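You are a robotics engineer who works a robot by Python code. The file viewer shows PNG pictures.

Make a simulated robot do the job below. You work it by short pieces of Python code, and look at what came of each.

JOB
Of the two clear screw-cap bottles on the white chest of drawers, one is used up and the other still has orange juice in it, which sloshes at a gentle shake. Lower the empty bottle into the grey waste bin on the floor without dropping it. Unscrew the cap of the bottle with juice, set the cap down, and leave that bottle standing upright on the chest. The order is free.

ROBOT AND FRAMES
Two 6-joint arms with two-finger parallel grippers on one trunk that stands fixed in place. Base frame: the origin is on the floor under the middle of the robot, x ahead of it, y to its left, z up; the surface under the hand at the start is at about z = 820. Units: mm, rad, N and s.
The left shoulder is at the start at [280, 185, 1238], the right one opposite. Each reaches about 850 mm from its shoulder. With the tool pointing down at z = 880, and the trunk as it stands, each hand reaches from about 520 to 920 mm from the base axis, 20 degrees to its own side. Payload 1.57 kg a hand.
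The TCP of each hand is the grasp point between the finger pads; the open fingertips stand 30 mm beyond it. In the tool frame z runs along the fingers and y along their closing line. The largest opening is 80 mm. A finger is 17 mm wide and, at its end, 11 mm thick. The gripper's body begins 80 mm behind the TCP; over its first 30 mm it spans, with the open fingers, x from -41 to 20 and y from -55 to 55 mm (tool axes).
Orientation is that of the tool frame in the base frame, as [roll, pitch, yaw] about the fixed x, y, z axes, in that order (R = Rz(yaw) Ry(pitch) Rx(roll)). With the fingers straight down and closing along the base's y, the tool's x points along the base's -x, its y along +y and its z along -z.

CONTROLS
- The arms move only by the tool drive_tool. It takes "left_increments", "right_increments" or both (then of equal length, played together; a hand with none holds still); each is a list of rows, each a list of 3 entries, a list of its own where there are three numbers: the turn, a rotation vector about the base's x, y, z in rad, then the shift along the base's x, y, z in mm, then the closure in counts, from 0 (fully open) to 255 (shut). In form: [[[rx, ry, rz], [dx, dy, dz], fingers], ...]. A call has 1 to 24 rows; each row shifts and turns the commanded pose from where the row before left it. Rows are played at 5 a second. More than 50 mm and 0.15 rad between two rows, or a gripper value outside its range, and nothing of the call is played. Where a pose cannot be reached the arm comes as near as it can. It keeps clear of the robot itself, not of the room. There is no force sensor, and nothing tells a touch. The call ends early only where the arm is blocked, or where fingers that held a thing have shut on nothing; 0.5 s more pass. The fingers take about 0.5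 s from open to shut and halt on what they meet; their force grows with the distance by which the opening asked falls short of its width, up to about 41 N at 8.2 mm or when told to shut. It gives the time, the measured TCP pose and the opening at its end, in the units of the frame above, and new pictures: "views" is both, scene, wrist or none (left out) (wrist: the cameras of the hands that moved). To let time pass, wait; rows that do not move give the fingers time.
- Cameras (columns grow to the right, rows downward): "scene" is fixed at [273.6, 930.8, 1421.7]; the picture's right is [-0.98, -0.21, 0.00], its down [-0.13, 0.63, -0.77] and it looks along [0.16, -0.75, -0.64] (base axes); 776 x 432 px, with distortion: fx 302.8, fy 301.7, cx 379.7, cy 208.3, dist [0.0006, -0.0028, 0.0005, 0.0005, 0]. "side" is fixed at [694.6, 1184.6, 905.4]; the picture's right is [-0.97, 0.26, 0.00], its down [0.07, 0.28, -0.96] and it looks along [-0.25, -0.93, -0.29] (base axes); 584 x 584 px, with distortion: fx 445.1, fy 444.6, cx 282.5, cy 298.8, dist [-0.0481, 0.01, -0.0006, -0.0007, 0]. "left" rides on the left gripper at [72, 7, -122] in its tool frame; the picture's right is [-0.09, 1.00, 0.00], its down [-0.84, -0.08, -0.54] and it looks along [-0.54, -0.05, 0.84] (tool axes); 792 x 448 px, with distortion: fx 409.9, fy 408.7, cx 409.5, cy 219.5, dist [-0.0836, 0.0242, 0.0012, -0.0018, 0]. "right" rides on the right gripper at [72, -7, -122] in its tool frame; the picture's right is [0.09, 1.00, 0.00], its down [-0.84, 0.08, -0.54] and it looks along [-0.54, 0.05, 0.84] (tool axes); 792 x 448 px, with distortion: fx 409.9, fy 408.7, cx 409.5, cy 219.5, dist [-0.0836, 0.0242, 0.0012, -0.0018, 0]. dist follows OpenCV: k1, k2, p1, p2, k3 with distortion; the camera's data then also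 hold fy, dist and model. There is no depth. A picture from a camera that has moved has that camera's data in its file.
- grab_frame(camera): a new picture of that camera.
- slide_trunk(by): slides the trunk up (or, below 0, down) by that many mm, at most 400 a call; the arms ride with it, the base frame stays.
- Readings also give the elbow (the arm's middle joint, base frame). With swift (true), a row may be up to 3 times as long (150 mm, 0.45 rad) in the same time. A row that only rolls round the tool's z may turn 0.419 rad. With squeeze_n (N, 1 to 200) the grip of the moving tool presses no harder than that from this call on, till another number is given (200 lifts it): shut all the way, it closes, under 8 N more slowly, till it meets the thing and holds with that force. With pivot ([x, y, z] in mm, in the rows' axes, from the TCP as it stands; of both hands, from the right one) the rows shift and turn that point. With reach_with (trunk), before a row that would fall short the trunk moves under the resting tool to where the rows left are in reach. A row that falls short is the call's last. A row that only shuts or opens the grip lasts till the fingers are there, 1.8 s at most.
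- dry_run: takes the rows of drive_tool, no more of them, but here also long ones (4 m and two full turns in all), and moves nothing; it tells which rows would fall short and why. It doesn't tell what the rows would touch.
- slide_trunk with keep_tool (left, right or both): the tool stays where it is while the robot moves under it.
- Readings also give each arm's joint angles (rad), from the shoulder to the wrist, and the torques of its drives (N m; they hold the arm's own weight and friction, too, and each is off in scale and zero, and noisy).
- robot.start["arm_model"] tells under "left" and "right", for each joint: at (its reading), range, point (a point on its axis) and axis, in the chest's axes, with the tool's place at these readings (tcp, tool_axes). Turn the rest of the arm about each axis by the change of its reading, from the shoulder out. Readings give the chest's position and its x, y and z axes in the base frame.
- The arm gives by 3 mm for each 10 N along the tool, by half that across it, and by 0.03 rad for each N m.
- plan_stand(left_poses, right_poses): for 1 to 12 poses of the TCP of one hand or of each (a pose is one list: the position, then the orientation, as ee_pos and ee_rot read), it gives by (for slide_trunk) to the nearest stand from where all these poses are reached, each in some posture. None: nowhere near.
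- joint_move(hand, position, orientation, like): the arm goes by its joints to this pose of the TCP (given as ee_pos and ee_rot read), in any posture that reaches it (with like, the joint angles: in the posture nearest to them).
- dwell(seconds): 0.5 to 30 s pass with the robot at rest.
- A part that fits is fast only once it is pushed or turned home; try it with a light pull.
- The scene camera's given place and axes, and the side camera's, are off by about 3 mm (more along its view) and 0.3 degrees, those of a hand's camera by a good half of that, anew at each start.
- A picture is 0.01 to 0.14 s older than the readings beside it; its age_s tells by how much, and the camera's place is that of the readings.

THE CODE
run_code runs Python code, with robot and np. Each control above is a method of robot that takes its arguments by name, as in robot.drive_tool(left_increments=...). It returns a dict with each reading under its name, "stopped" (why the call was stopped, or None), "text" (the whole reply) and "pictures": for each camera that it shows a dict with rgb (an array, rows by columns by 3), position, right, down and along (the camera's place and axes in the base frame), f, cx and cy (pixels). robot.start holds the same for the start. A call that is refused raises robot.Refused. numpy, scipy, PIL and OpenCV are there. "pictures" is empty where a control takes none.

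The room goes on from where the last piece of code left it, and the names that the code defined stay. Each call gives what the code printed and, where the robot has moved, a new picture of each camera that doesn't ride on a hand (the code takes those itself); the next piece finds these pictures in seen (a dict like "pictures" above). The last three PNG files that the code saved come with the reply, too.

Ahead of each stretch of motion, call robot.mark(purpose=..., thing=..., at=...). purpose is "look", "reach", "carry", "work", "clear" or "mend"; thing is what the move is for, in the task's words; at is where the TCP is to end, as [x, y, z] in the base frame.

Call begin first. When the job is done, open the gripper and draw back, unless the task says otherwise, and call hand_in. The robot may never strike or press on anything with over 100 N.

Request:
begin()

```text
The code runs in /workdir/runs/start0.
time_s: 0.0
left_ee_pos: [610.8, 119.7, 1260.3]
left_ee_rot: [-3.14, -0.001, 3.14]
left_width: 79.8
left_joint angles: [-0.19, 0.056, 0.0, 1.909, 0.0, 1.176, 0.188]
left_joint torques: [-0.19, -7.73, -0.27, -6.36, -0.1, 0.09, -0.08]
left_elbow: [332.8, 173.9, 1564.5]
right_ee_pos: [530.3, -313.1, 1272.1]
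right_ee_rot: [3.142, 0.0, 3.139]
right_width: 79.9
right_joint angles: [0.471, -0.119, 0.0, 2.051, 0.0, 1.21, -0.471]
right_joint torques: [-0.63, -5.58, -0.46, -4.87, 0.04, 0.02, 0.04]
right_elbow: [278.6, -185.2, 1567.7]
trunk travel left (down, up): [-833.0, 157.0]
chest position: [280.5, -0.3, 1236.8]
chest axes: [[1.0, -0.0004, -0.0001], [0.0004, 1.0, 0.0], [0.0001, 0.0, 1.0]]
at 0 s; pictures: scene, side
```

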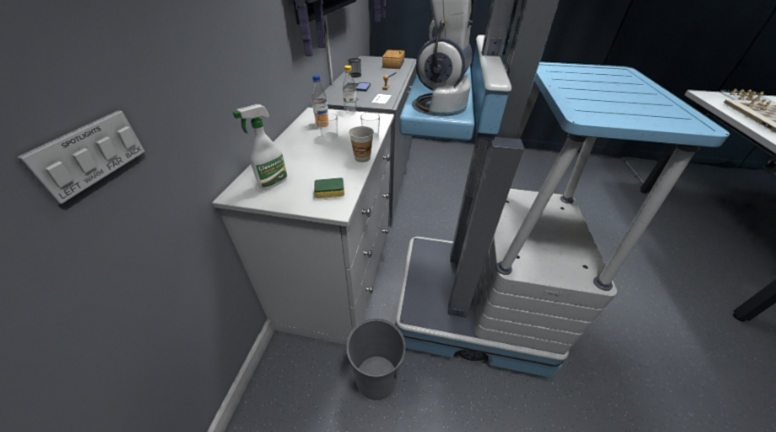

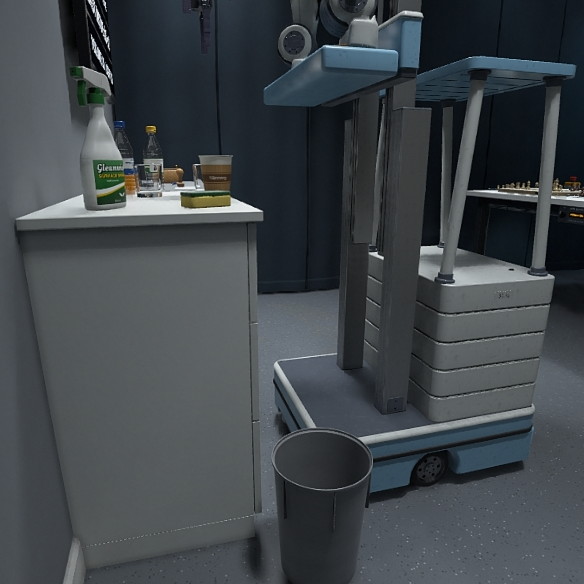

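```python
import cv2, json
from PIL import Image
print(robot.start.keys())
print(json.dumps(robot.start['arm_model'],default=lambda x: np.array(x).tolist()))
P={}
for c in ['scene','side','left','right']:
    r=robot.grab_frame(camera=c)
    P[c]=r['pictures'][c]
    print(c,{k:v for k,v in P[c].items() if k!='rgb'})
def save(im,name,box=None,s=1):
    if box: im=im[box[1]:box[3],box[0]:box[2]]
    im=cv2.resize(np.ascontiguousarray(im),None,fx=s,fy=s,interpolation=cv2.INTER_CUBIC)
    Image.fromarray(im).save(name)
save(P['left']['rgb'],'l.png',s=2)
save(P['right']['rgb'],'r.png',s=2)
save(P['scene']['rgb'],'s.png',(200,40,420,240),5)
```

```text
dict_keys(['stopped', 'text', 'time_s', 'left_ee_pos', 'left_ee_rot', 'left_width', 'left_joint angles', 'left_joint torques', 'left_elbow', 'right_ee_pos', 'right_ee_rot', 'right_width', 'right_joint angles', 'right_joint torques', 'right_elbow', 'trunk travel left (down, up)', 'chest position', 'chest axes', 'pictures', 'arm_model'])
{"left": {"at": [-0.18972, 0.05498, 0.0, 1.91009, 0.00017, 1.176, 0.18902], "range": [[-1.95477, 1.95477], [-0.31416, 2.70526], [0.0, 0.0], [0.03491, 2.56563], [-2.86234, 2.86234], [-2.00713, 2.00713], [-3.00197, 3.00197]], "point": [[-0.1, 185.0, -99.9], [-0.1, 185.0, 0.1], [5.2, 184.0, 98.5], [52.4, 174.9, 326.3], [150.4, 156.1, 323.2], [330.0, 121.6, 247.1], [330.1, 121.6, 177.1]], "axis": [[-0.0001, 0.0, 1.0], [0.1887, 0.982, 0.0], [0.0, 0.0, 0.0], [0.1887, 0.982, 0.0], [-0.9067, 0.1742, 0.3842], [0.1886, 0.9821, -0.0001], [-0.0005, 0.0002, 1.0]], "slides": [false, false, false, false, false, false, false], "tcp": [330.1, 121.5, 22.1], "tool_axes": [[-1.0, 0.0007, -0.0005], [0.0007, 1.0, -0.0002], [0.0005, -0.0002, -1.0]]}, "right": {"at": [0.47194, -0.11833, 0.0, 2.05076, -0.00017, 1.20916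, -0.47141], "range": [[-1.95477, 1.95477], [-0.31416, 2.70526], [0.0, 0.0], [0.03491, 2.56563], [-2.86234, 2.86234], [-2.00713, 2.00713], [-3.00197, 3.00197]], "point": [[-0.1, -185.0, -99.9], [-0.1, -185.0, 0.1], [-10.5, -179.7, 98.0], [-3.3, -183.4, 330.6], [85.6, -228.7, 330.8], [250.7, -313.0, 260.7], [250.7, -313.0, 190.7]], "axis": [[0.0001, 0.0, -1.0], [0.4546, 0.8907, 0.0], [0.0, 0.0, 0.0], [0.4546, 0.8907, 0.0], [0.8331, -0.4253, -0.3537], [0.4546, 0.8907, -0.0001], [0.0, -0.0001, -1.0]], "slides": [false, false, false, false, false, false, false], "tcp": [250.7, -313.0, 35.7], "tool_axes": [[-1.0, 0.0005, 0.0], [0.0005, 1.0, -0.0001], [0.0, -0.0001, -1.0]]}}
scene {'position': array([ 273.6,  930.8, 1421.7]), 'right': array([-0.9783, -0.2074,  0.    ]), 'down': array([-0.1326,  0.6256, -0.7688]), 'along': array([ 0.1595, -0.7521, -0.6395]), 'f': 302.8, 'cx': 379.7, 'cy': 208.3, 'fy': 301.7, 'dist': array([ 0.0006, -0.0028,  0.0005,  0.0005,  0.    ]), 'model': 'radial', 'age_s': 0.03}
side {'position': array([ 694.6, 1184.6,  905.4]), 'right': array([-0.9662,  0.2576,  0.    ]), 'down': array([ 0.0744,  0.279 , -0.9574]), 'along': array([-0.2467, -0.9251, -0.2887]), 'f': 445.1, 'cx': 282.5, 'cy': 298.8, 'fy': 444.6, 'dist': array([-0.0481,  0.01  , -0.0006, -0.0007,  0.    ]), 'model': 'radial', 'age_s': 0.036}
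left {'position': array([ 537.3,  127.1, 1381.2]), 'right': array([ 9.310e-02,  9.956e-01, -4.000e-04]), 'down': array([ 0.8362, -0.0781,  0.5429]), 'along': array([ 0.5405, -0.0509, -0.8398]), 'f': 409.9, 'cx': 409.5, 'cy': 219.5, 'fy': 408.7, 'dist': array([-0.0836,  0.0242,  0.0012, -0.0018,  0.    ]), 'model': 'radial', 'age_s': 0.034}
right {'position': array([ 459.2, -320.6, 1395.2]), 'right': array([-9.130e-02,  9.958e-01,  7.000e-04]), 'down': array([0.8366, 0.0763, 0.5424]), 'along': array([ 0.5401,  0.0501, -0.84  ]), 'f': 409.9, 'cx': 409.5, 'cy': 219.5, 'fy': 408.7, 'dist': array([-0.0836,  0.0242,  0.0012, -0.0018,  0.    ]), 'model': 'radial', 'age_s': 0.043}
at 0 s; pictures: l.png, r.png, s.png
```

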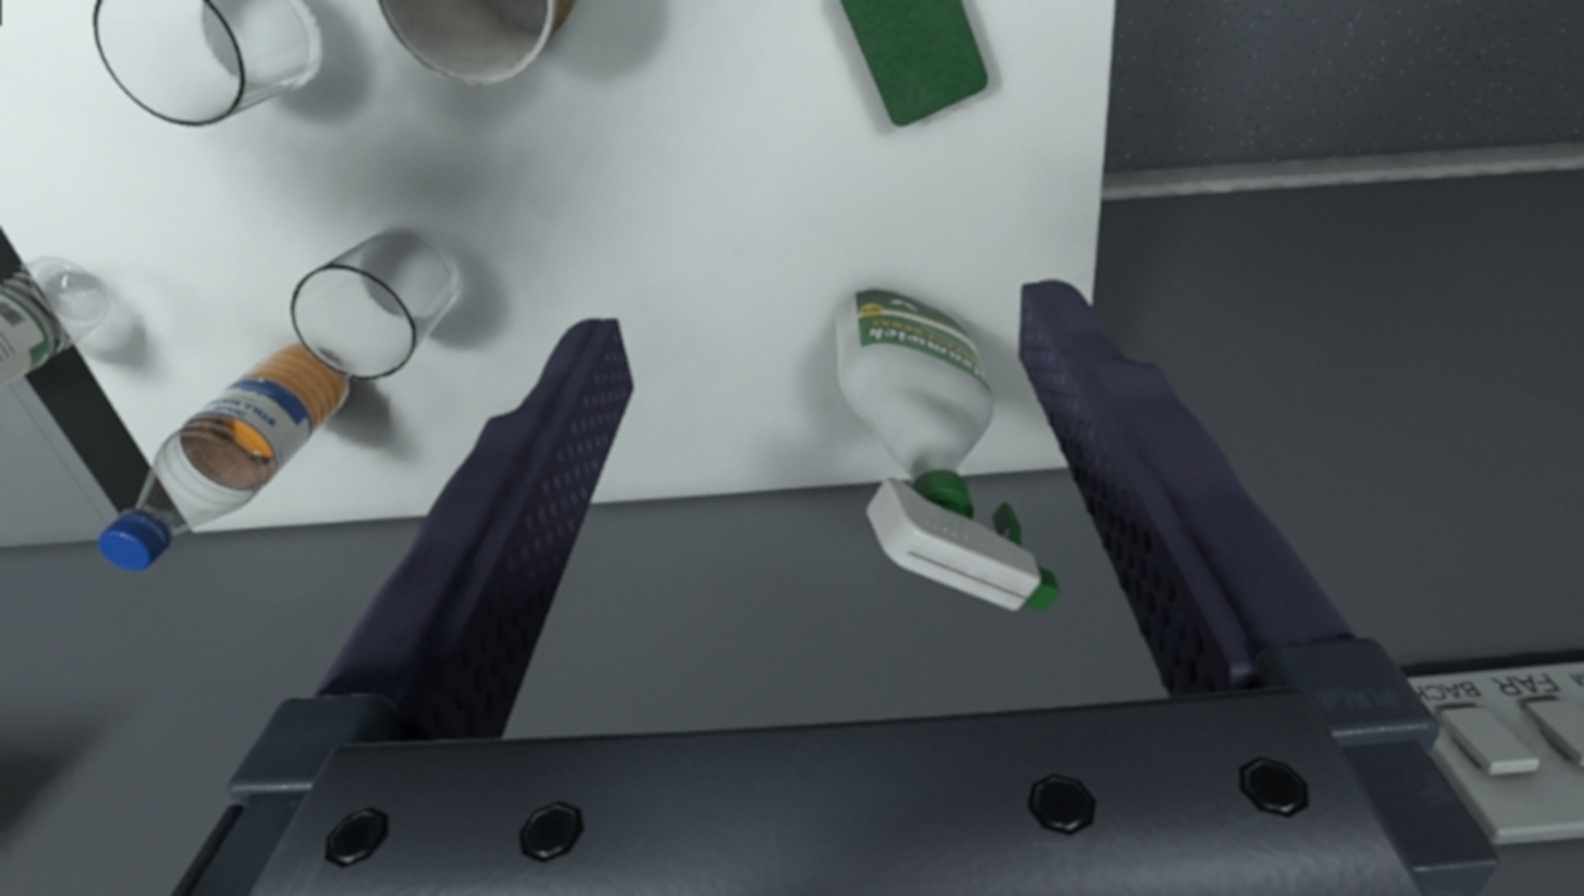

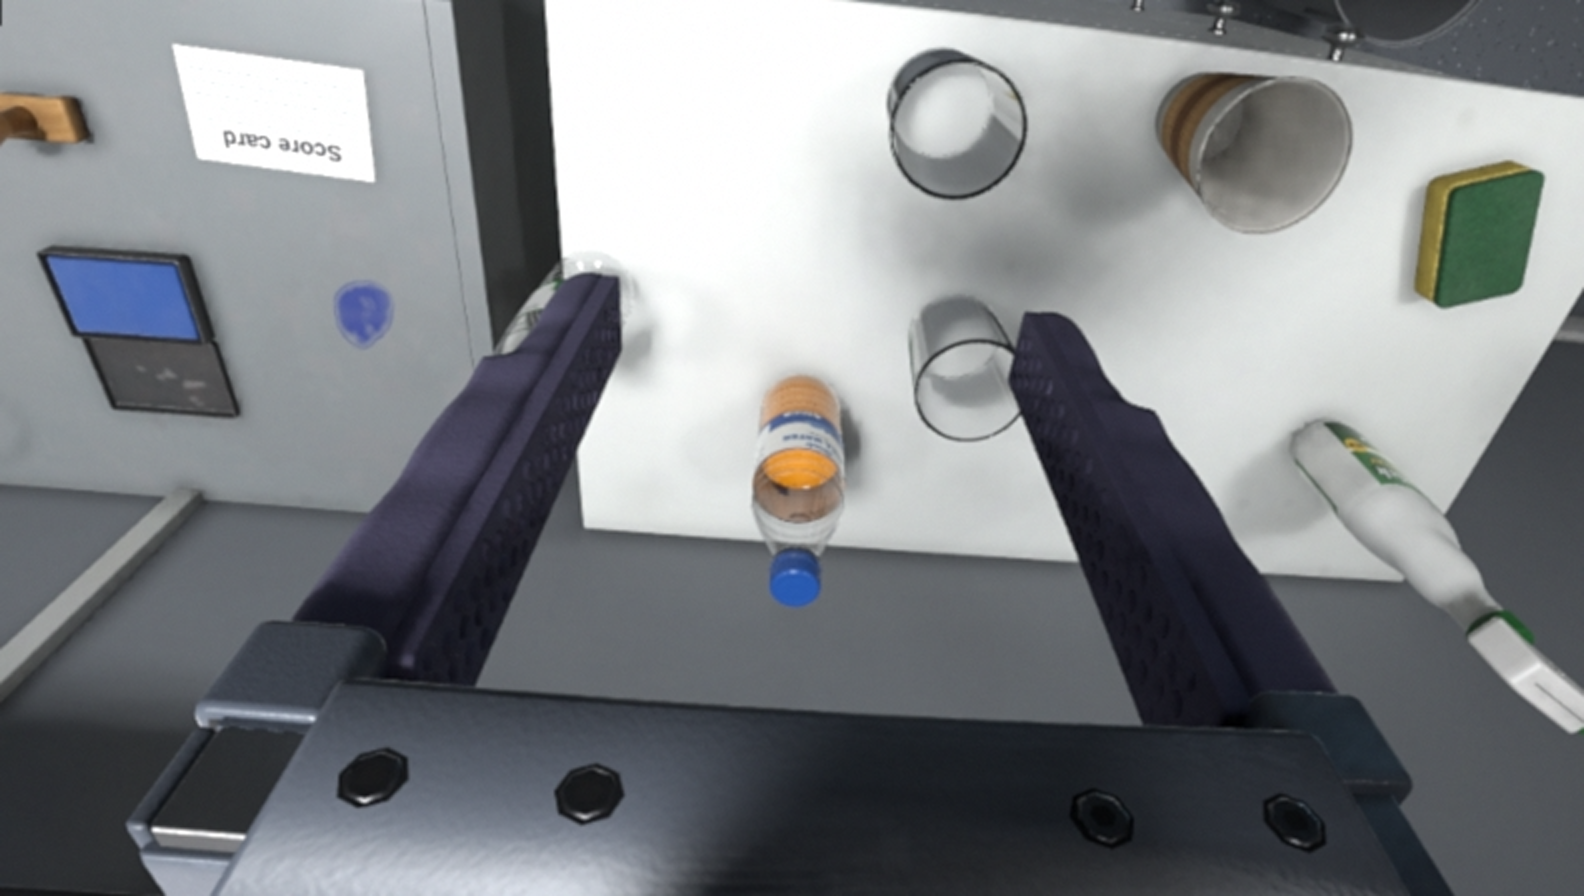

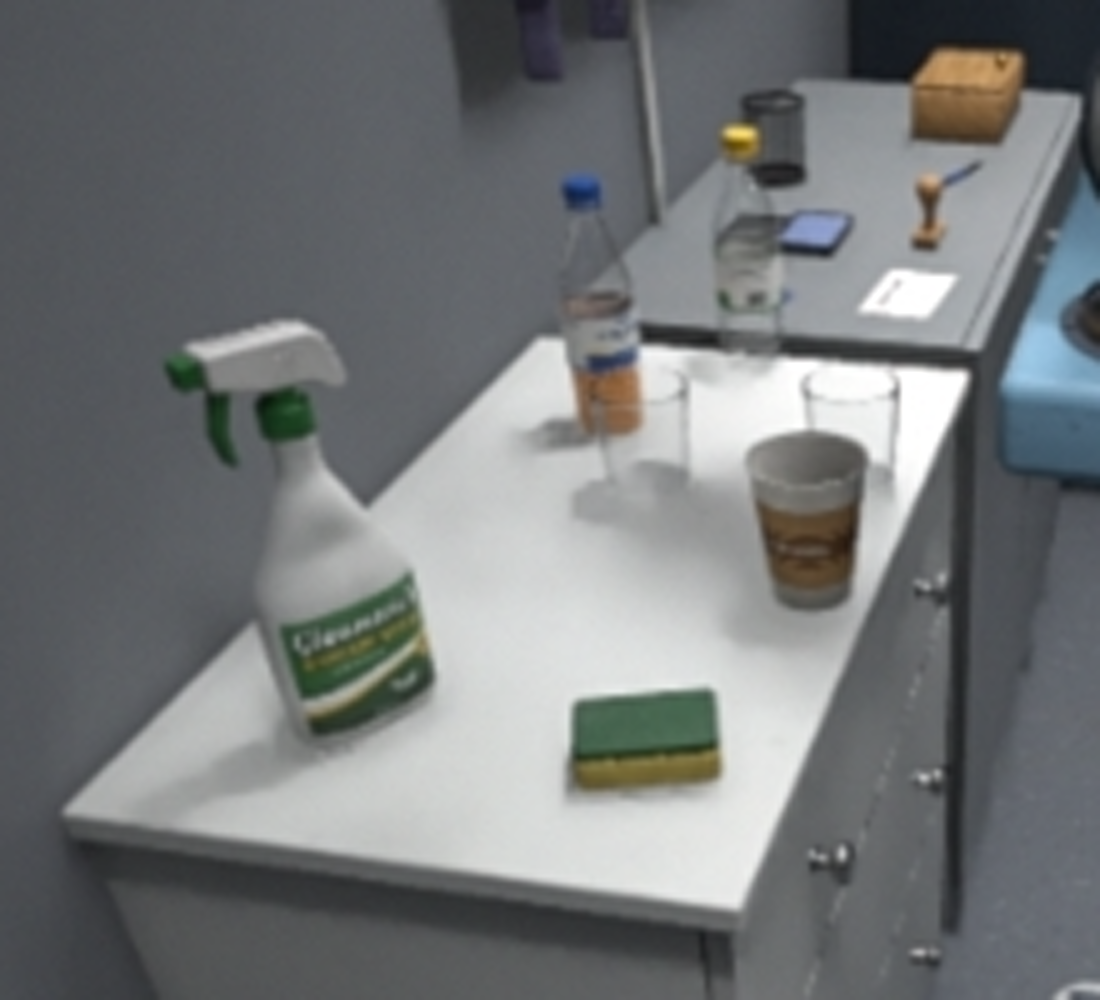

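```python
from scipy.spatial.transform import Rotation as Rot
def Kd(c): return np.array([[c['f'],0,c['cx']],[0,c['fy'],c['cy']],[0,0,1]]), np.array(c['dist'],float)
def Rc(c):
    M=np.array([c['right'],c['down'],c['along']]).T
    u,s,v=np.linalg.svd(M); return u@v
def ray(c,u,v):
    K,d=Kd(c)
    p=cv2.undistortPointsIter(np.array([[[u,v]]],float),K,d,None,None,(cv2.TERM_CRITERIA_COUNT|cv2.TERM_CRITERIA_EPS,50,1e-9))[0,0]
    w=Rc(c)@np.array([p[0],p[1],1.]); return np.array(c['position'],float),w/np.linalg.norm(w)
def onz(c,u,v,z):
    o,w=ray(c,u,v); return o+w*(z-o[2])/w[2]
def tri(obs):
    A=np.zeros((3,3));b=np.zeros(3);rs=[]
    for c,u,v in obs:
        o,w=ray(c,u,v);M=np.eye(3)-np.outer(w,w);A+=M;b+=M@o;rs.append((o,M))
    p=np.linalg.solve(A,b)
    return p.round(1),[round(float(np.linalg.norm(M@(p-o))),1) for o,M in rs]
def proj(c,pts):
    pts=np.atleast_2d(np.array(pts,float)); q=(pts-c['position'])@Rc(c)
    K,d=Kd(c)
    return cv2.projectPoints(q,np.zeros(3),np.zeros(3),K,d)[0][:,0]
np.set_printoptions(suppress=True,precision=3)
L,R_,S,D=P['left'],P['right'],P['scene'],P['side']
h=lambda u,v:((u+.5)/2-.5,(v+.5)/2-.5)
s5=lambda u,v:(200+(u+.5)/5-.5,40+(v+.5)/5-.5)
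print('bluecap top',tri([(L,*h(128,545)),(R_,*h(795,583)),(S,*s5(581,183))]))
print('chest corner far right',tri([(L,*h(191,532)),(R_,*h(584,527)),(S,*s5(537,338))]))
print('chest corner far left',tri([(R_,*h(1405,581)),(S,*s5(65,813)),(D,16,219)]))
print('chest corner near left',tri([(S,*s5(742,910)),(D,263,211)]))
save(D['rgb'],'d.png',(60,50,280,250),5)
save(D['rgb'],'d2.png',(240,384,440,584),5)
save(S['rgb'],'s2.png',(300,280,460,420),6)
```

```text
bluecap top (array([ 799.6, -302.5, 1035.5]), [4.1, 5.4, 9.2])
chest corner far right (array([ 947.7, -488.7,  823. ]), [3.9, 6.3, 10.1])
chest corner far left (array([946.9, 307.7, 819.1]), [3.4, 4.1, 2.5])
chest corner near left (array([501.3, 302.2, 818. ]), [1.8, 1.8])
at 0 s; pictures: d.png, d2.png, s2.png
```

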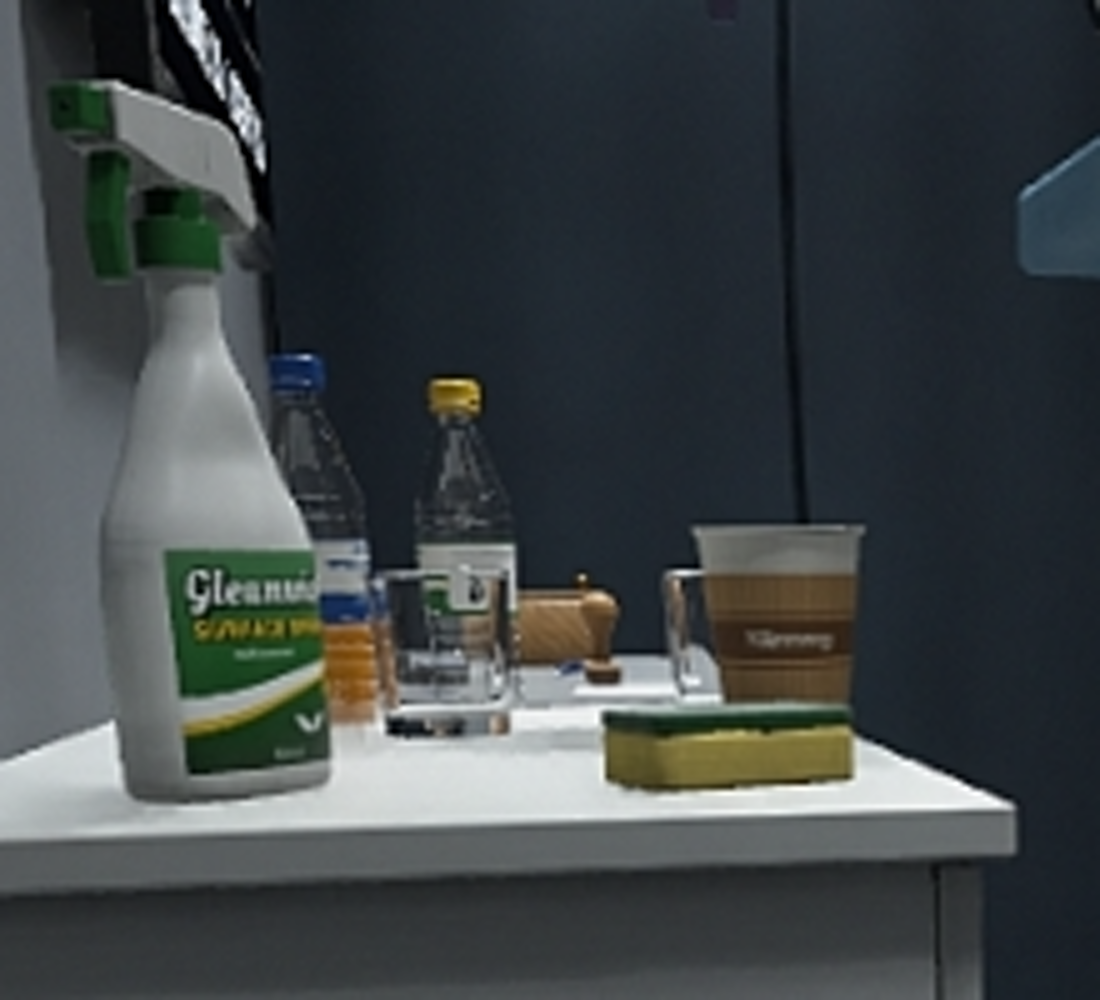

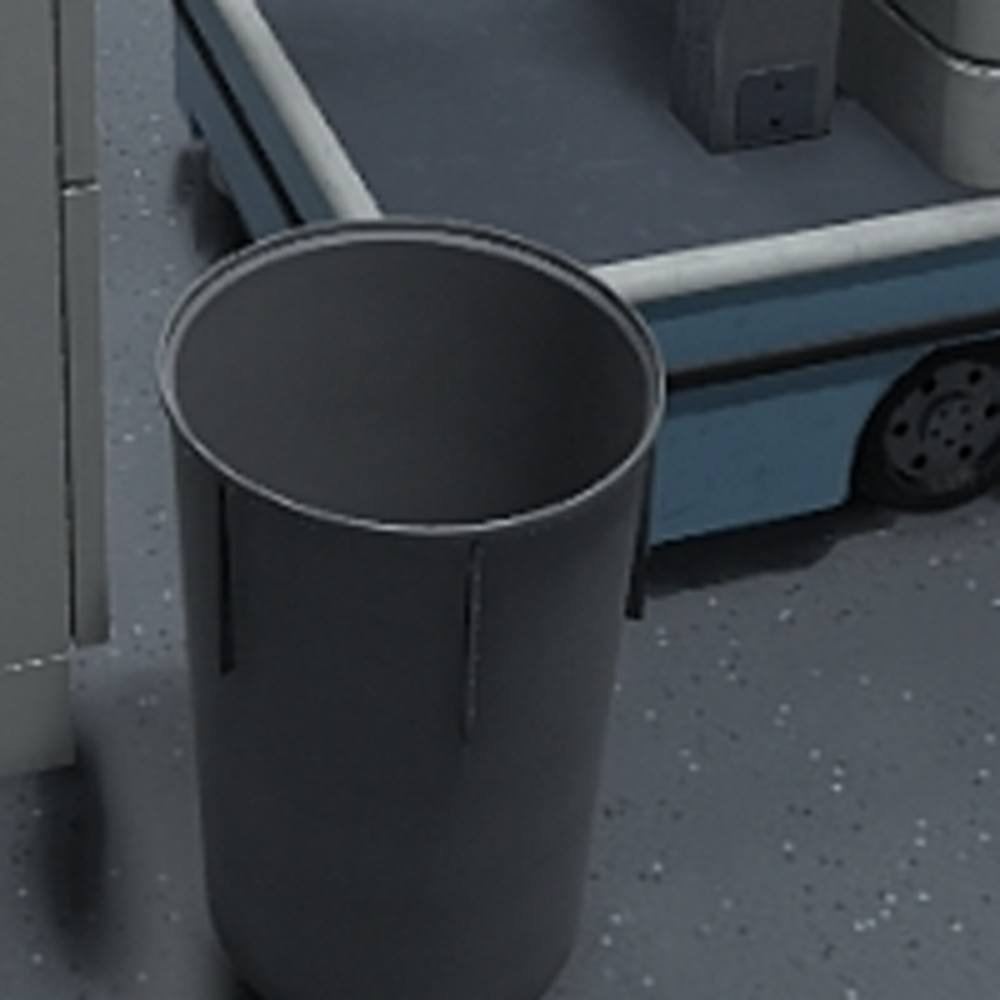

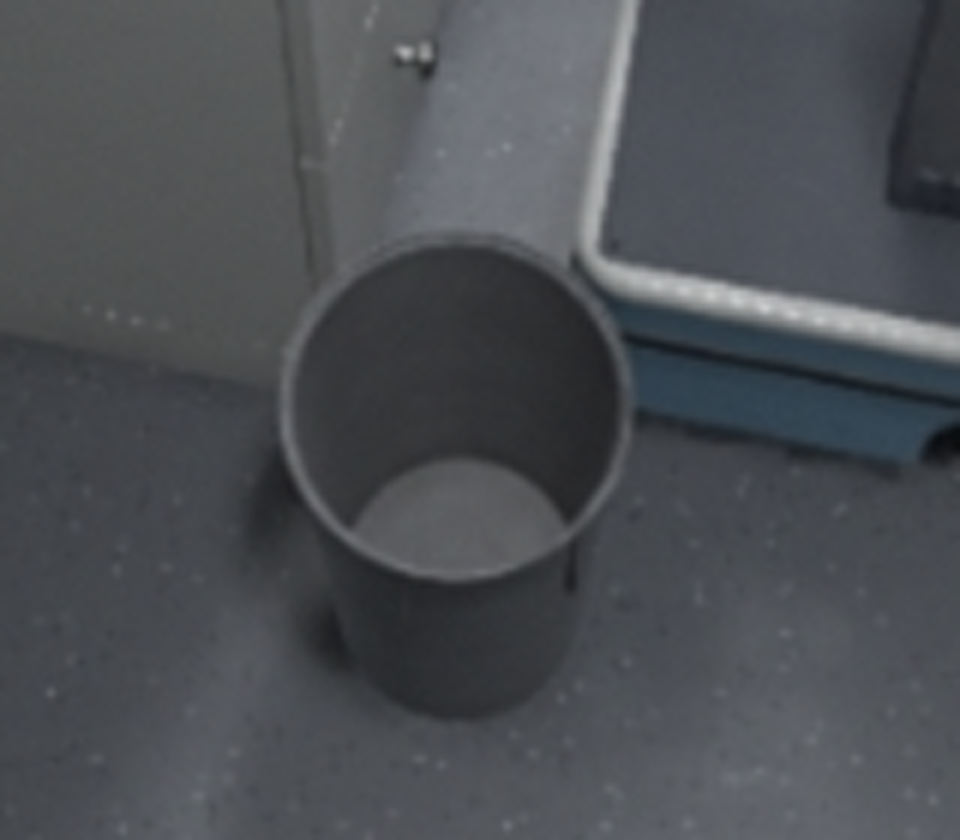

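```python
from scipy.optimize import least_squares
d5=lambda u,v:(60+(u+.5)/5-.5,50+(v+.5)/5-.5)
d25=lambda u,v:(240+(u+.5)/5-.5,384+(v+.5)/5-.5)
s6=lambda u,v:(300+(u+.5)/6-.5,280+(v+.5)/6-.5)
def fitcirc(obs,x0,fixz=None):
    def f(p):
        z=p[2] if fixz is None else fixz
        return [np.hypot(*(onz(c,u,v,z)[:2]-p[:2]))-p[3] for c,u,v in obs]+([p[2]-fixz] if fixz is not None else [])
    r=least_squares(f,x0); return r.x.round(1),np.abs(r.fun).max().round(1)
obs=[(D,*d25(*p)) for p in [(158,375),(410,218),(665,390),(430,533),(230,486),(600,484),(250,245),(590,272)]]+[(S,*s6(*p)) for p in [(280,400),(460,231),(635,400),(455,584),(330,530),(580,530),(335,275),(585,280)]]
print('bin rim',fitcirc(obs,[400,450,300,100]))
print('bin floor',fitcirc([(S,*s6(*p)) for p in [(355,530),(400,474),(460,457),(520,473),(567,525)]],[400,450,5,80],5))
print('bin base',fitcirc([(S,*s6(*p)) for p in [(350,650),(400,702),(460,719),(520,702),(570,650)]],[400,450,0,80],0))
print('blue cap top',tri([(L,*h(128,545)),(R_,*h(795,583))]),tri([(L,*h(128,545)),(R_,*h(795,583)),(D,*d5(298,355))]))
print('blue cap S D',tri([(S,*s5(581,183)),(D,*d5(298,355))]))
print('yellow cap S D',tri([(S,*s5(740,133)),(D,*d5(455,379))]))
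print('yellow base L',onz(L,*h(68,295),825), 'R',onz(R_,*h(597,290),825),'S',onz(S,*s5(752,355),825))
g1=[(L,*h(*p)) for p in [(293,310),(335,264),(415,335),(370,378),(390,285),(315,357)]]+[(R_,*h(*p)) for p in [(916,385),(970,340),(970,439),(1010,425),(930,420),(935,351)]]
print('glass1',fitcirc(g1,[700,-150,900,38]))
g2=[(L,*h(*p)) for p in [(96,25),(195,124),(243,75),(135,97),(218,10)]]+[(R_,*h(*p)) for p in [(891,128),(960,58),(1026,125),(955,197)]]
print('glass2',fitcirc(g2,[550,-150,900,38]))
g3=[(L,*h(*p)) for p in [(380,0),(480,84),(556,5),(420,58),(530,62)]]+[(R_,*h(*p)) for p in [(1192,160),(1290,77),(1352,140),(1255,233)]]+[(S,*s5(*p)) for p in [(747,460),(868,460),(808,432),(808,490)]]
print('cup',fitcirc(g3,[550,-50,920,45]))
print('spray top',tri([(L,*h(1045,590)),(S,*s5(178,372)),(D,*d5(65,105))]),tri([(L,*h(880,495)),(S,*s5(340,383)),(D,*d5(250,230)),(R_,*h(1482,628))]))
print('chest near right', onz(S,*s5(968,368),820),onz(R_,*h(546,0),820),onz(R_,*h(584,527),820),onz(L,*h(191,532),820),onz(R_,*h(850,0),820),onz(R_,*h(1584,97),820))
print('table',tri([(R_,*h(365,70)),(S,*s5(932,319))]),tri([(R_,*h(375,182)),(S,*s5(860,314))]))
```

```text
bin rim (array([399.9, 399.4, 292.7, 111.8]), np.float64(4.2))
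bin floor (array([402.1, 394.1,   5. ,  86. ]), np.float64(0.8))
bin base (array([402.8, 393.8,   0. ,  92.3]), np.float64(0.3))
blue cap top (array([ 798.2, -304.1, 1030. ]), [0.5, 0.5]) (array([ 798.8, -303.1, 1032.9]), [1.9, 3.0, 4.7])
blue cap S D (array([ 804.9, -305.5, 1038.8]), [3.4, 3.4])
yellow cap S D (array([ 717.1, -473.3, 1039.7]), [3.8, 3.8])
yellow base L [ 710.194 -463.874  825.   ] R [ 708.219 -463.884  825.   ] S [ 729.83  -497.457  825.   ]
glass1 (array([ 722.7, -190.7,  909.6,   39.7]), np.float64(3.4))
glass2 (array([ 553.7, -231.3,  908.3,   39.2]), np.float64(0.7))
cup (array([546.4, -51.8, 935.5,  44.5]), np.float64(6.0))
spray top (array([ 838.2,  213.2, 1079.6]), [4.7, 4.7, 2.5]) (array([ 787.7,  133.9, 1047.7]), [0.5, 3.6, 2.7, 1.8])
chest near right [ 512.595 -521.851  820.   ] [ 512.932 -489.114  820.   ] [ 942.175 -489.372  820.   ] [ 945.331 -491.159  820.   ] [ 497.073 -297.096  820.   ] [496.224 218.711 820.   ]
table (array([ 563.5, -606.2,  834.5]), [2.5, 2.5]) (array([ 641.1, -615.4,  829.7]), [4.3, 4.3])
at 0 s; pictures: none, as the robot has not moved
```

```python
save(S['rgb'],'s.png',(260,0,560,170),5)
save(D['rgb'],'d.png',(30,0,440,180),4)
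AM=robot.start['arm_model']
def fk(side,q,chest=np.array([280.5,-0.3,1236.8])):
    m=AM[side];T=np.eye(4);pts=[]
    for i in range(7):
        p=np.array(m['point'][i],float);a=np.array(m['axis'][i],float)
        pts.append(T[:3,:3]@p+T[:3,3]+chest)
        if np.linalg.norm(a)>0:
            Rm=Rot.from_rotvec(a/np.linalg.norm(a)*(q[i]-m['at'][i])).as_matrix()
            E=np.eye(4);E[:3,:3]=Rm;E[:3,3]=p-Rm@p;T=T@E
    return T[:3,:3]@np.array(m['tcp'])+T[:3,3]+chest, T[:3,:3]@np.array(m['tool_axes']).T, np.array(pts)
def ik(side,p,Rm,q0,cz=1236.8):
    idx=[0,1,3,4,5,6];rg=np.array(AM[side]['range'])[idx]
    def full(x): q=np.zeros(7);q[idx]=x;return q
    def f(x):
        pp,RR,_=fk(side,full(x),np.array([280.5,-.3,cz]))
        return np.r_[pp-p,200*Rot.from_matrix(RR@Rm.T).as_rotvec()]
    r=least_squares(f,np.clip(np.array(q0)[idx],rg[:,0]+1e-3,rg[:,1]-1e-3),bounds=(rg[:,0],rg[:,1]))
    return full(r.x),np.linalg.norm(r.fun)
def side_R(az,down,camup):
    az,down=np.radians(az),np.radians(down)
    z=np.array([np.cos(az)*np.cos(down),np.sin(az)*np.cos(down),-np.sin(down)])
    y=np.array([-np.sin(az),np.cos(az),0])*(-1 if camup else 1)
    return np.array([np.cross(y,z),y,z]).T
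qL=np.array(robot.start['left_joint angles']);qR=np.array(robot.start['right_joint angles'])
print(fk('left',qL)[:2])
for camup in (0,1):
  for az in (-20,-43,-60,-75,-90,-100):
    for dn in (10,25):
        for s in ((0,) if not camup else (-2.5,2.5)):
            q,e=ik('left',np.array([798,-304,935]),side_R(az,dn,camup),[-.7,1.2,0,1.2,0,-.6,s])
            print(camup,az,dn,q,round(e,1))
```

```text
(array([ 610.936,  121.075, 1258.865]), array([[-1.   ,  0.002,  0.001],
       [ 0.002,  1.   , -0.   ],
       [-0.001, -0.   , -1.   ]]))
0 -20 10 [-0.928  1.575  0.     0.995  0.732 -0.937 -0.376] 0.0
0 -20 25 [-0.909  1.44   0.     1.072  0.914 -0.654 -0.541] 0.0
0 -43 10 [-0.759  1.514  0.     1.171  0.011 -0.94  -0.005] 0.0
0 -43 25 [-0.759  1.384  0.     1.226  0.014 -0.602 -0.008] 0.0
0 -60 10 [-0.63   1.543  0.     1.084 -0.519 -0.935  0.25 ] 0.0
0 -60 25 [-0.644  1.411  0.     1.149 -0.653 -0.625  0.377] 0.0
0 -75 10 [-0.538  1.641  0.     0.821 -1.    -0.953  0.567] 0.0
0 -75 25 [-0.56   1.496  0.     0.928 -1.225 -0.715  0.752] 0.0
0 -90 10 [-0.484  1.887  0.     0.229 -1.463 -1.031  1.04 ] 10.7
0 -90 25 [-0.504  1.8    0.     0.229 -1.8   -0.948  1.3  ] 1.4
0 -100 10 [-0.469  1.866  0.     0.229 -1.562 -1.113  1.068] 33.2
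0 -100 25 [-0.492  1.788  0.     0.229 -1.851 -1.037  1.258] 23.1
1 -20 10 [-0.823  1.497  0.     1.219  0.302 -0.985 -3.002] 64.4
1 -20 10 [-0.928  1.576  0.     0.994  0.732 -0.937  2.765] 0.0
1 -20 25 [-0.791  1.376  0.     1.267  0.244 -0.658 -3.002] 60.3
1 -20 25 [-0.91   1.44   0.     1.071  0.915 -0.654  2.6  ] 0.0
1 -43 10 [-0.721  1.516  0.     1.158 -0.125 -0.925 -3.002] 20.2
1 -43 10 [-0.796  1.517  0.     1.157  0.138 -0.925  3.002] 18.8
1 -43 25 [-0.729  1.384  0.     1.214 -0.142 -0.586 -3.002] 13.6
1 -43 25 [-0.786  1.385  0.     1.214  0.154 -0.587  3.002] 12.2
1 -60 10 [-0.63   1.544  0.     1.084 -0.518 -0.935 -2.892] 0.0
1 -60 10 [-0.722  1.502  0.     1.202 -0.175 -0.959  3.002] 51.8
1 -60 25 [-0.644  1.411  0.     1.149 -0.653 -0.625 -2.765] 0.0
1 -60 25 [-0.745  1.378  0.     1.245 -0.123 -0.617  3.002] 47.1
1 -75 10 [-0.538  1.641  0.     0.822 -1.    -0.954 -2.575] 0.0
1 -75 10 [-0.652  1.494  0.     1.233 -0.452 -1.017  3.002] 79.8
1 -75 25 [-0.56   1.496  0.     0.928 -1.225 -0.715 -2.39 ] 0.0
1 -75 25 [-0.69   1.378  0.     1.29  -0.399 -0.718  3.002] 75.8
1 -90 10 [-0.484  1.887  0.     0.229 -1.463 -1.032 -2.102] 10.7
1 -90 10 [-0.591  1.49   0.     1.237 -0.702 -1.063  3.002] 107.8
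1 -90 25 [-0.504  1.8    0.     0.229 -1.799 -0.948 -1.842] 1.3
1 -90 25 [-0.628  1.386  0.     1.303 -0.672 -0.809  3.002] 102.4
1 -100 10 [-0.469  1.866  0.     0.229 -1.562 -1.113 -2.074] 33.1
1 -100 10 [-0.558  1.489  0.     1.226 -0.855 -1.085  3.002] 126.9
1 -100 25 [-0.492  1.788  0.     0.229 -1.851 -1.038 -1.883] 23.0
1 -100 25 [-0.591  1.392  0.     1.292 -0.842 -0.852  3.002] 119.8
at 0 s; pictures: s.png, d.png
```

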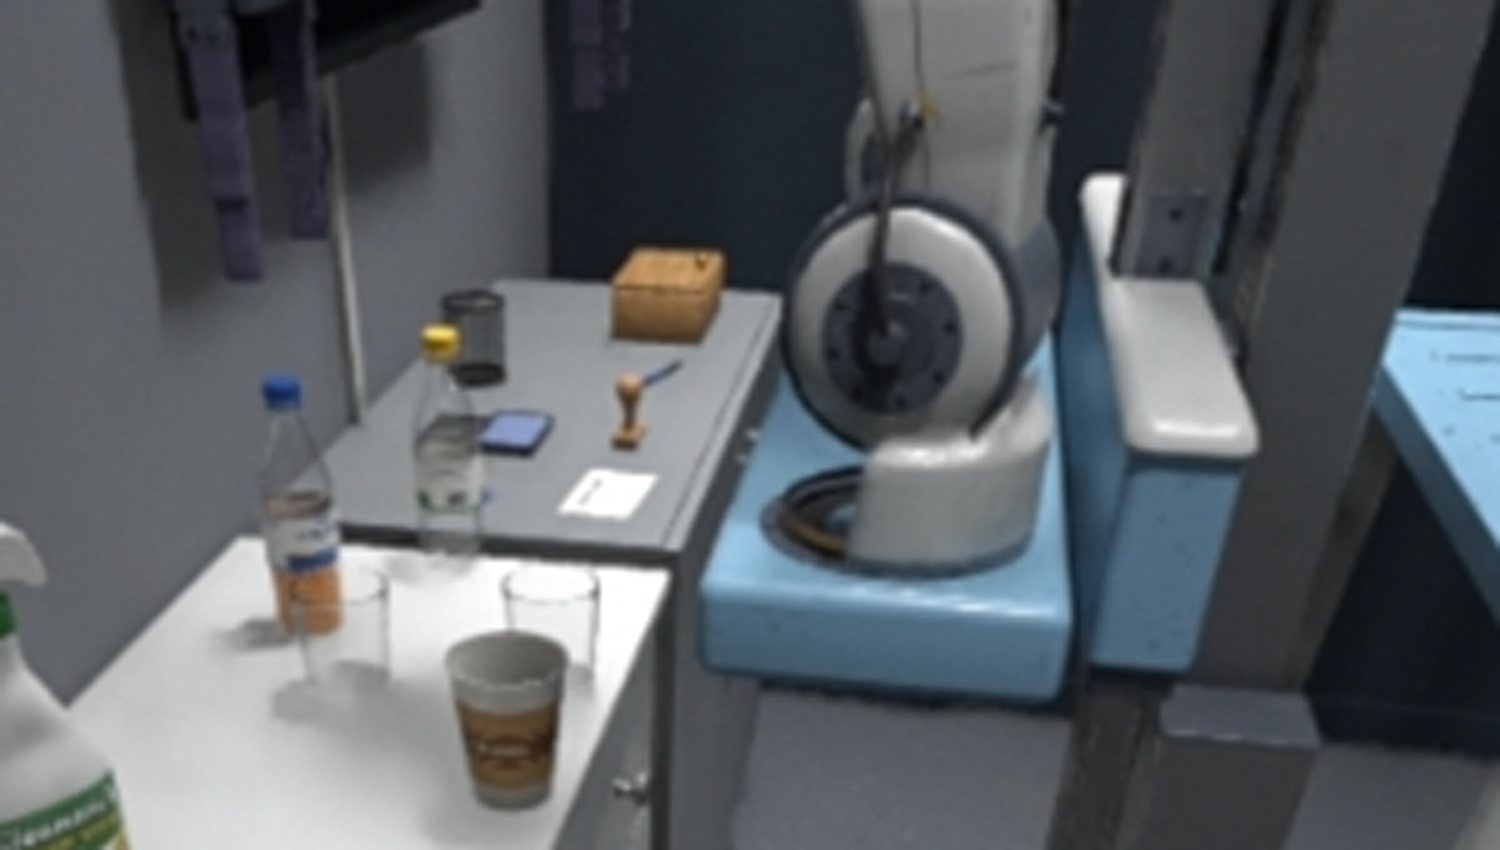

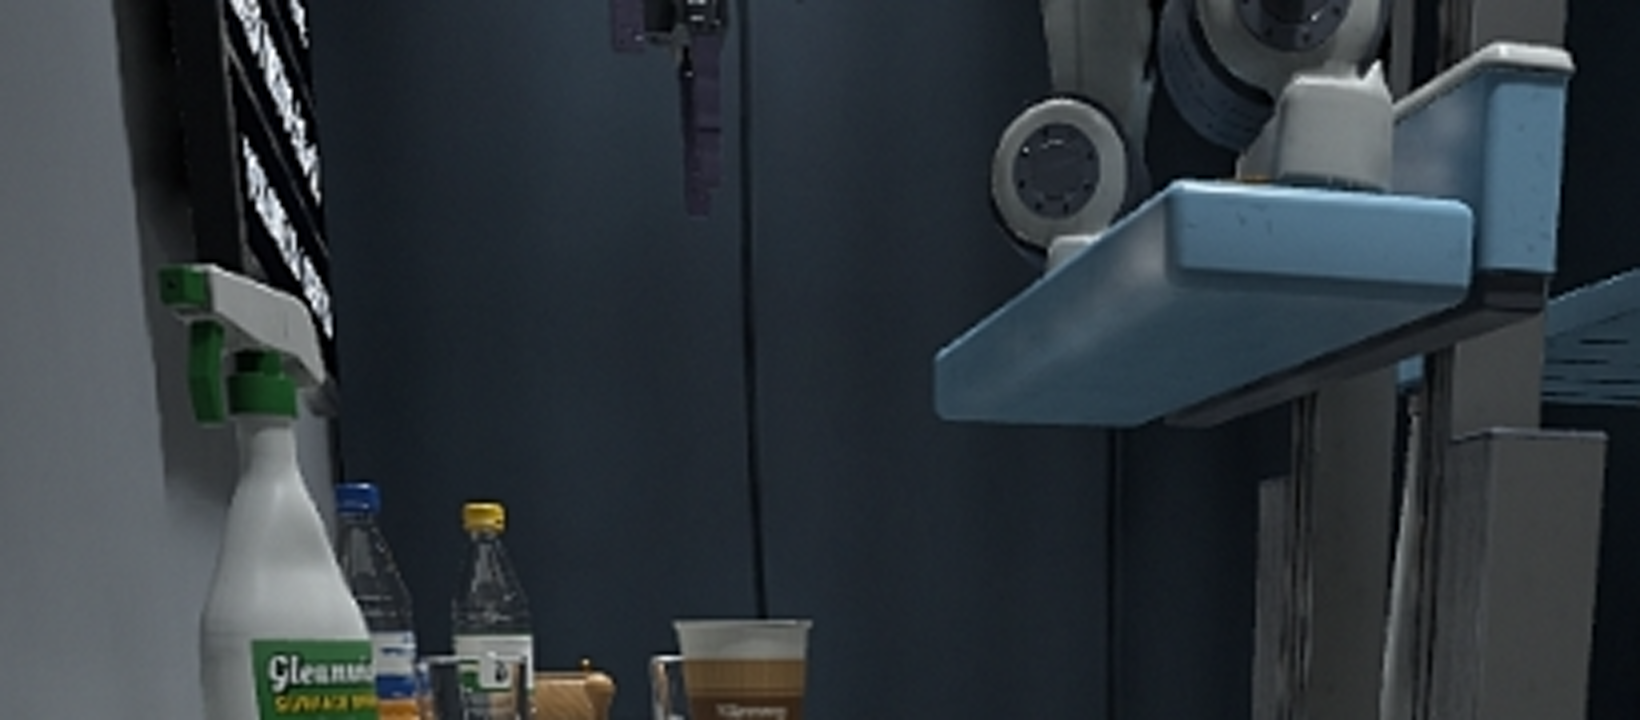

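```python
sa=lambda u,v:(260+(u+.5)/5-.5,(v+.5)/5-.5)
da=lambda u,v:(30+(u+.5)/4-.5,(v+.5)/4-.5)
def onx(c,u,v,x):
    o,w=ray(c,u,v); return o+w*(x-o[0])/w[0]
def ony(c,u,v,y):
    o,w=ray(c,u,v); return o+w*(y-o[1])/w[1]
print('board far',tri([(S,*sa(478,8)),(D,*da(333,385))]))
pb=onx(S,*sa(190,120),950);print('board near on wall',pb, onx(D,*da(195,250),950), ony(D,*da(240,250),pb[1]))
print('platform',tri([(S,*sa(705,665)),(D,*da(1175,265))]),tri([(S,*sa(705,585)),(D,*da(1175,182))]),tri([(S,*sa(1060,695)),(D,*da(1470,287))]))
print('knob',tri([(S,*s5(818,858)),(R_,*h(1343,38))]))
print(robot.plan_stand(left_poses=[[401,396,215,np.pi,0,np.pi+1.0]]))
Rdown=lambda yaw: Rot.from_euler('z',yaw,degrees=True).as_matrix()@np.diag([-1.,1,-1])
for cz in (950,900,850,800,750,700,650):
    q,e=ik('left',np.array([401,396,215]),Rdown(60),[1,1.5,0,1.5,0,0,0],cz)
    print(cz,q,round(e,1),fk('left',q,np.array([280.5,0,cz]))[2][3])
print(robot.plan_stand(right_poses=[[401,396,215,np.pi,0,np.pi+1.0]]))
# bottle sizes
for nm,(a,b),y in [('blue cap',(272,326),-304),('yel cap',(429,481),-464),('yel body',(416,517),-464)]:
    print(nm,np.linalg.norm(ony(D,*d5(a,380),y)-ony(D,*d5(b,380),y)))
for v in (354,392,400,480,540,622,722): print('blue',v,ony(D,*d5(300,v),-304))
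for v in (378,414,422,500,545,615): print('yel',v,ony(D,*d5(455,v),-464))
save(L['rgb'],'l.png',(0,100,240,300),5)
save(R_['rgb'],'r.png',(330,170,470,320),7)
```

```text
board far (array([  882. , -1202.3,  1221.9]), [5.2, 5.2])
board near on wall [ 950.    -510.402 1197.245] [ 950.    -667.583 1263.469] [ 893.686 -510.402 1234.325]
platform (array([ 364.1,  262.2, 1098.2]), [0.3, 0.3]) (array([ 365.3,  261.1, 1136.9]), [1.2, 1.2]) (array([ 198.4,  259. , 1097.9]), [0.6, 0.6])
knob (array([498.5, 107.4, 696.8]), [11.8, 11.8])
{'stopped': None, 'text': 'by: -400.0', 'by': -400.0, 'pictures': {}}
950 [ 1.053  2.178  0.     1.107  0.    -0.143 -0.005] 0.0 [404.143 401.872 733.487]
900 [ 1.052  2.001  0.     1.4    0.    -0.26  -0.005] 0.0 [421.082 431.563 730.74 ]
850 [ 1.052  1.846  0.     1.634  0.    -0.339 -0.005] 0.0 [432.363 451.334 726.644]
800 [ 1.052  1.699  0.     1.833  0.    -0.39  -0.005] 0.0 [439.696 464.184 722.97 ]
750 [ 1.052  1.552  0.     2.007  0.    -0.418 -0.005] 0.0 [443.57  470.97  720.696]
700 [ 1.052  1.402  0.     2.161  0.    -0.421 -0.005] 0.0 [443.909 471.561 720.487]
650 [ 1.052  1.242  0.     2.294  0.    -0.394 -0.005] 0.0 [440.225 465.101 722.676]
{'stopped': None, 'text': 'by: None', 'by': None, 'pictures': {}}
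blue cap 30.946895178127445
yel cap 33.92935032749286
yel body 66.04137489096668
blue 354 [ 801.017 -304.    1036.923]
blue 392 [ 802.942 -304.    1015.369]
blue 400 [ 803.35  -304.    1010.811]
blue 480 [ 807.491 -304.     964.857]
blue 540 [ 810.67  -304.     929.925]
blue 622 [ 815.121 -304.     881.513]
blue 722 [ 820.722 -304.     821.38 ]
yel 378 [ 714.077 -464.    1037.11 ]
yel 414 [ 715.772 -464.    1014.063]
yel 422 [ 716.151 -464.    1008.921]
yel 500 [ 719.904 -464.     958.36 ]
yel 545 [ 722.115 -464.     928.837]
yel 615 [ 725.622 -464.     882.384]
at 0 s; pictures: scene, side, l.png, r.png
```

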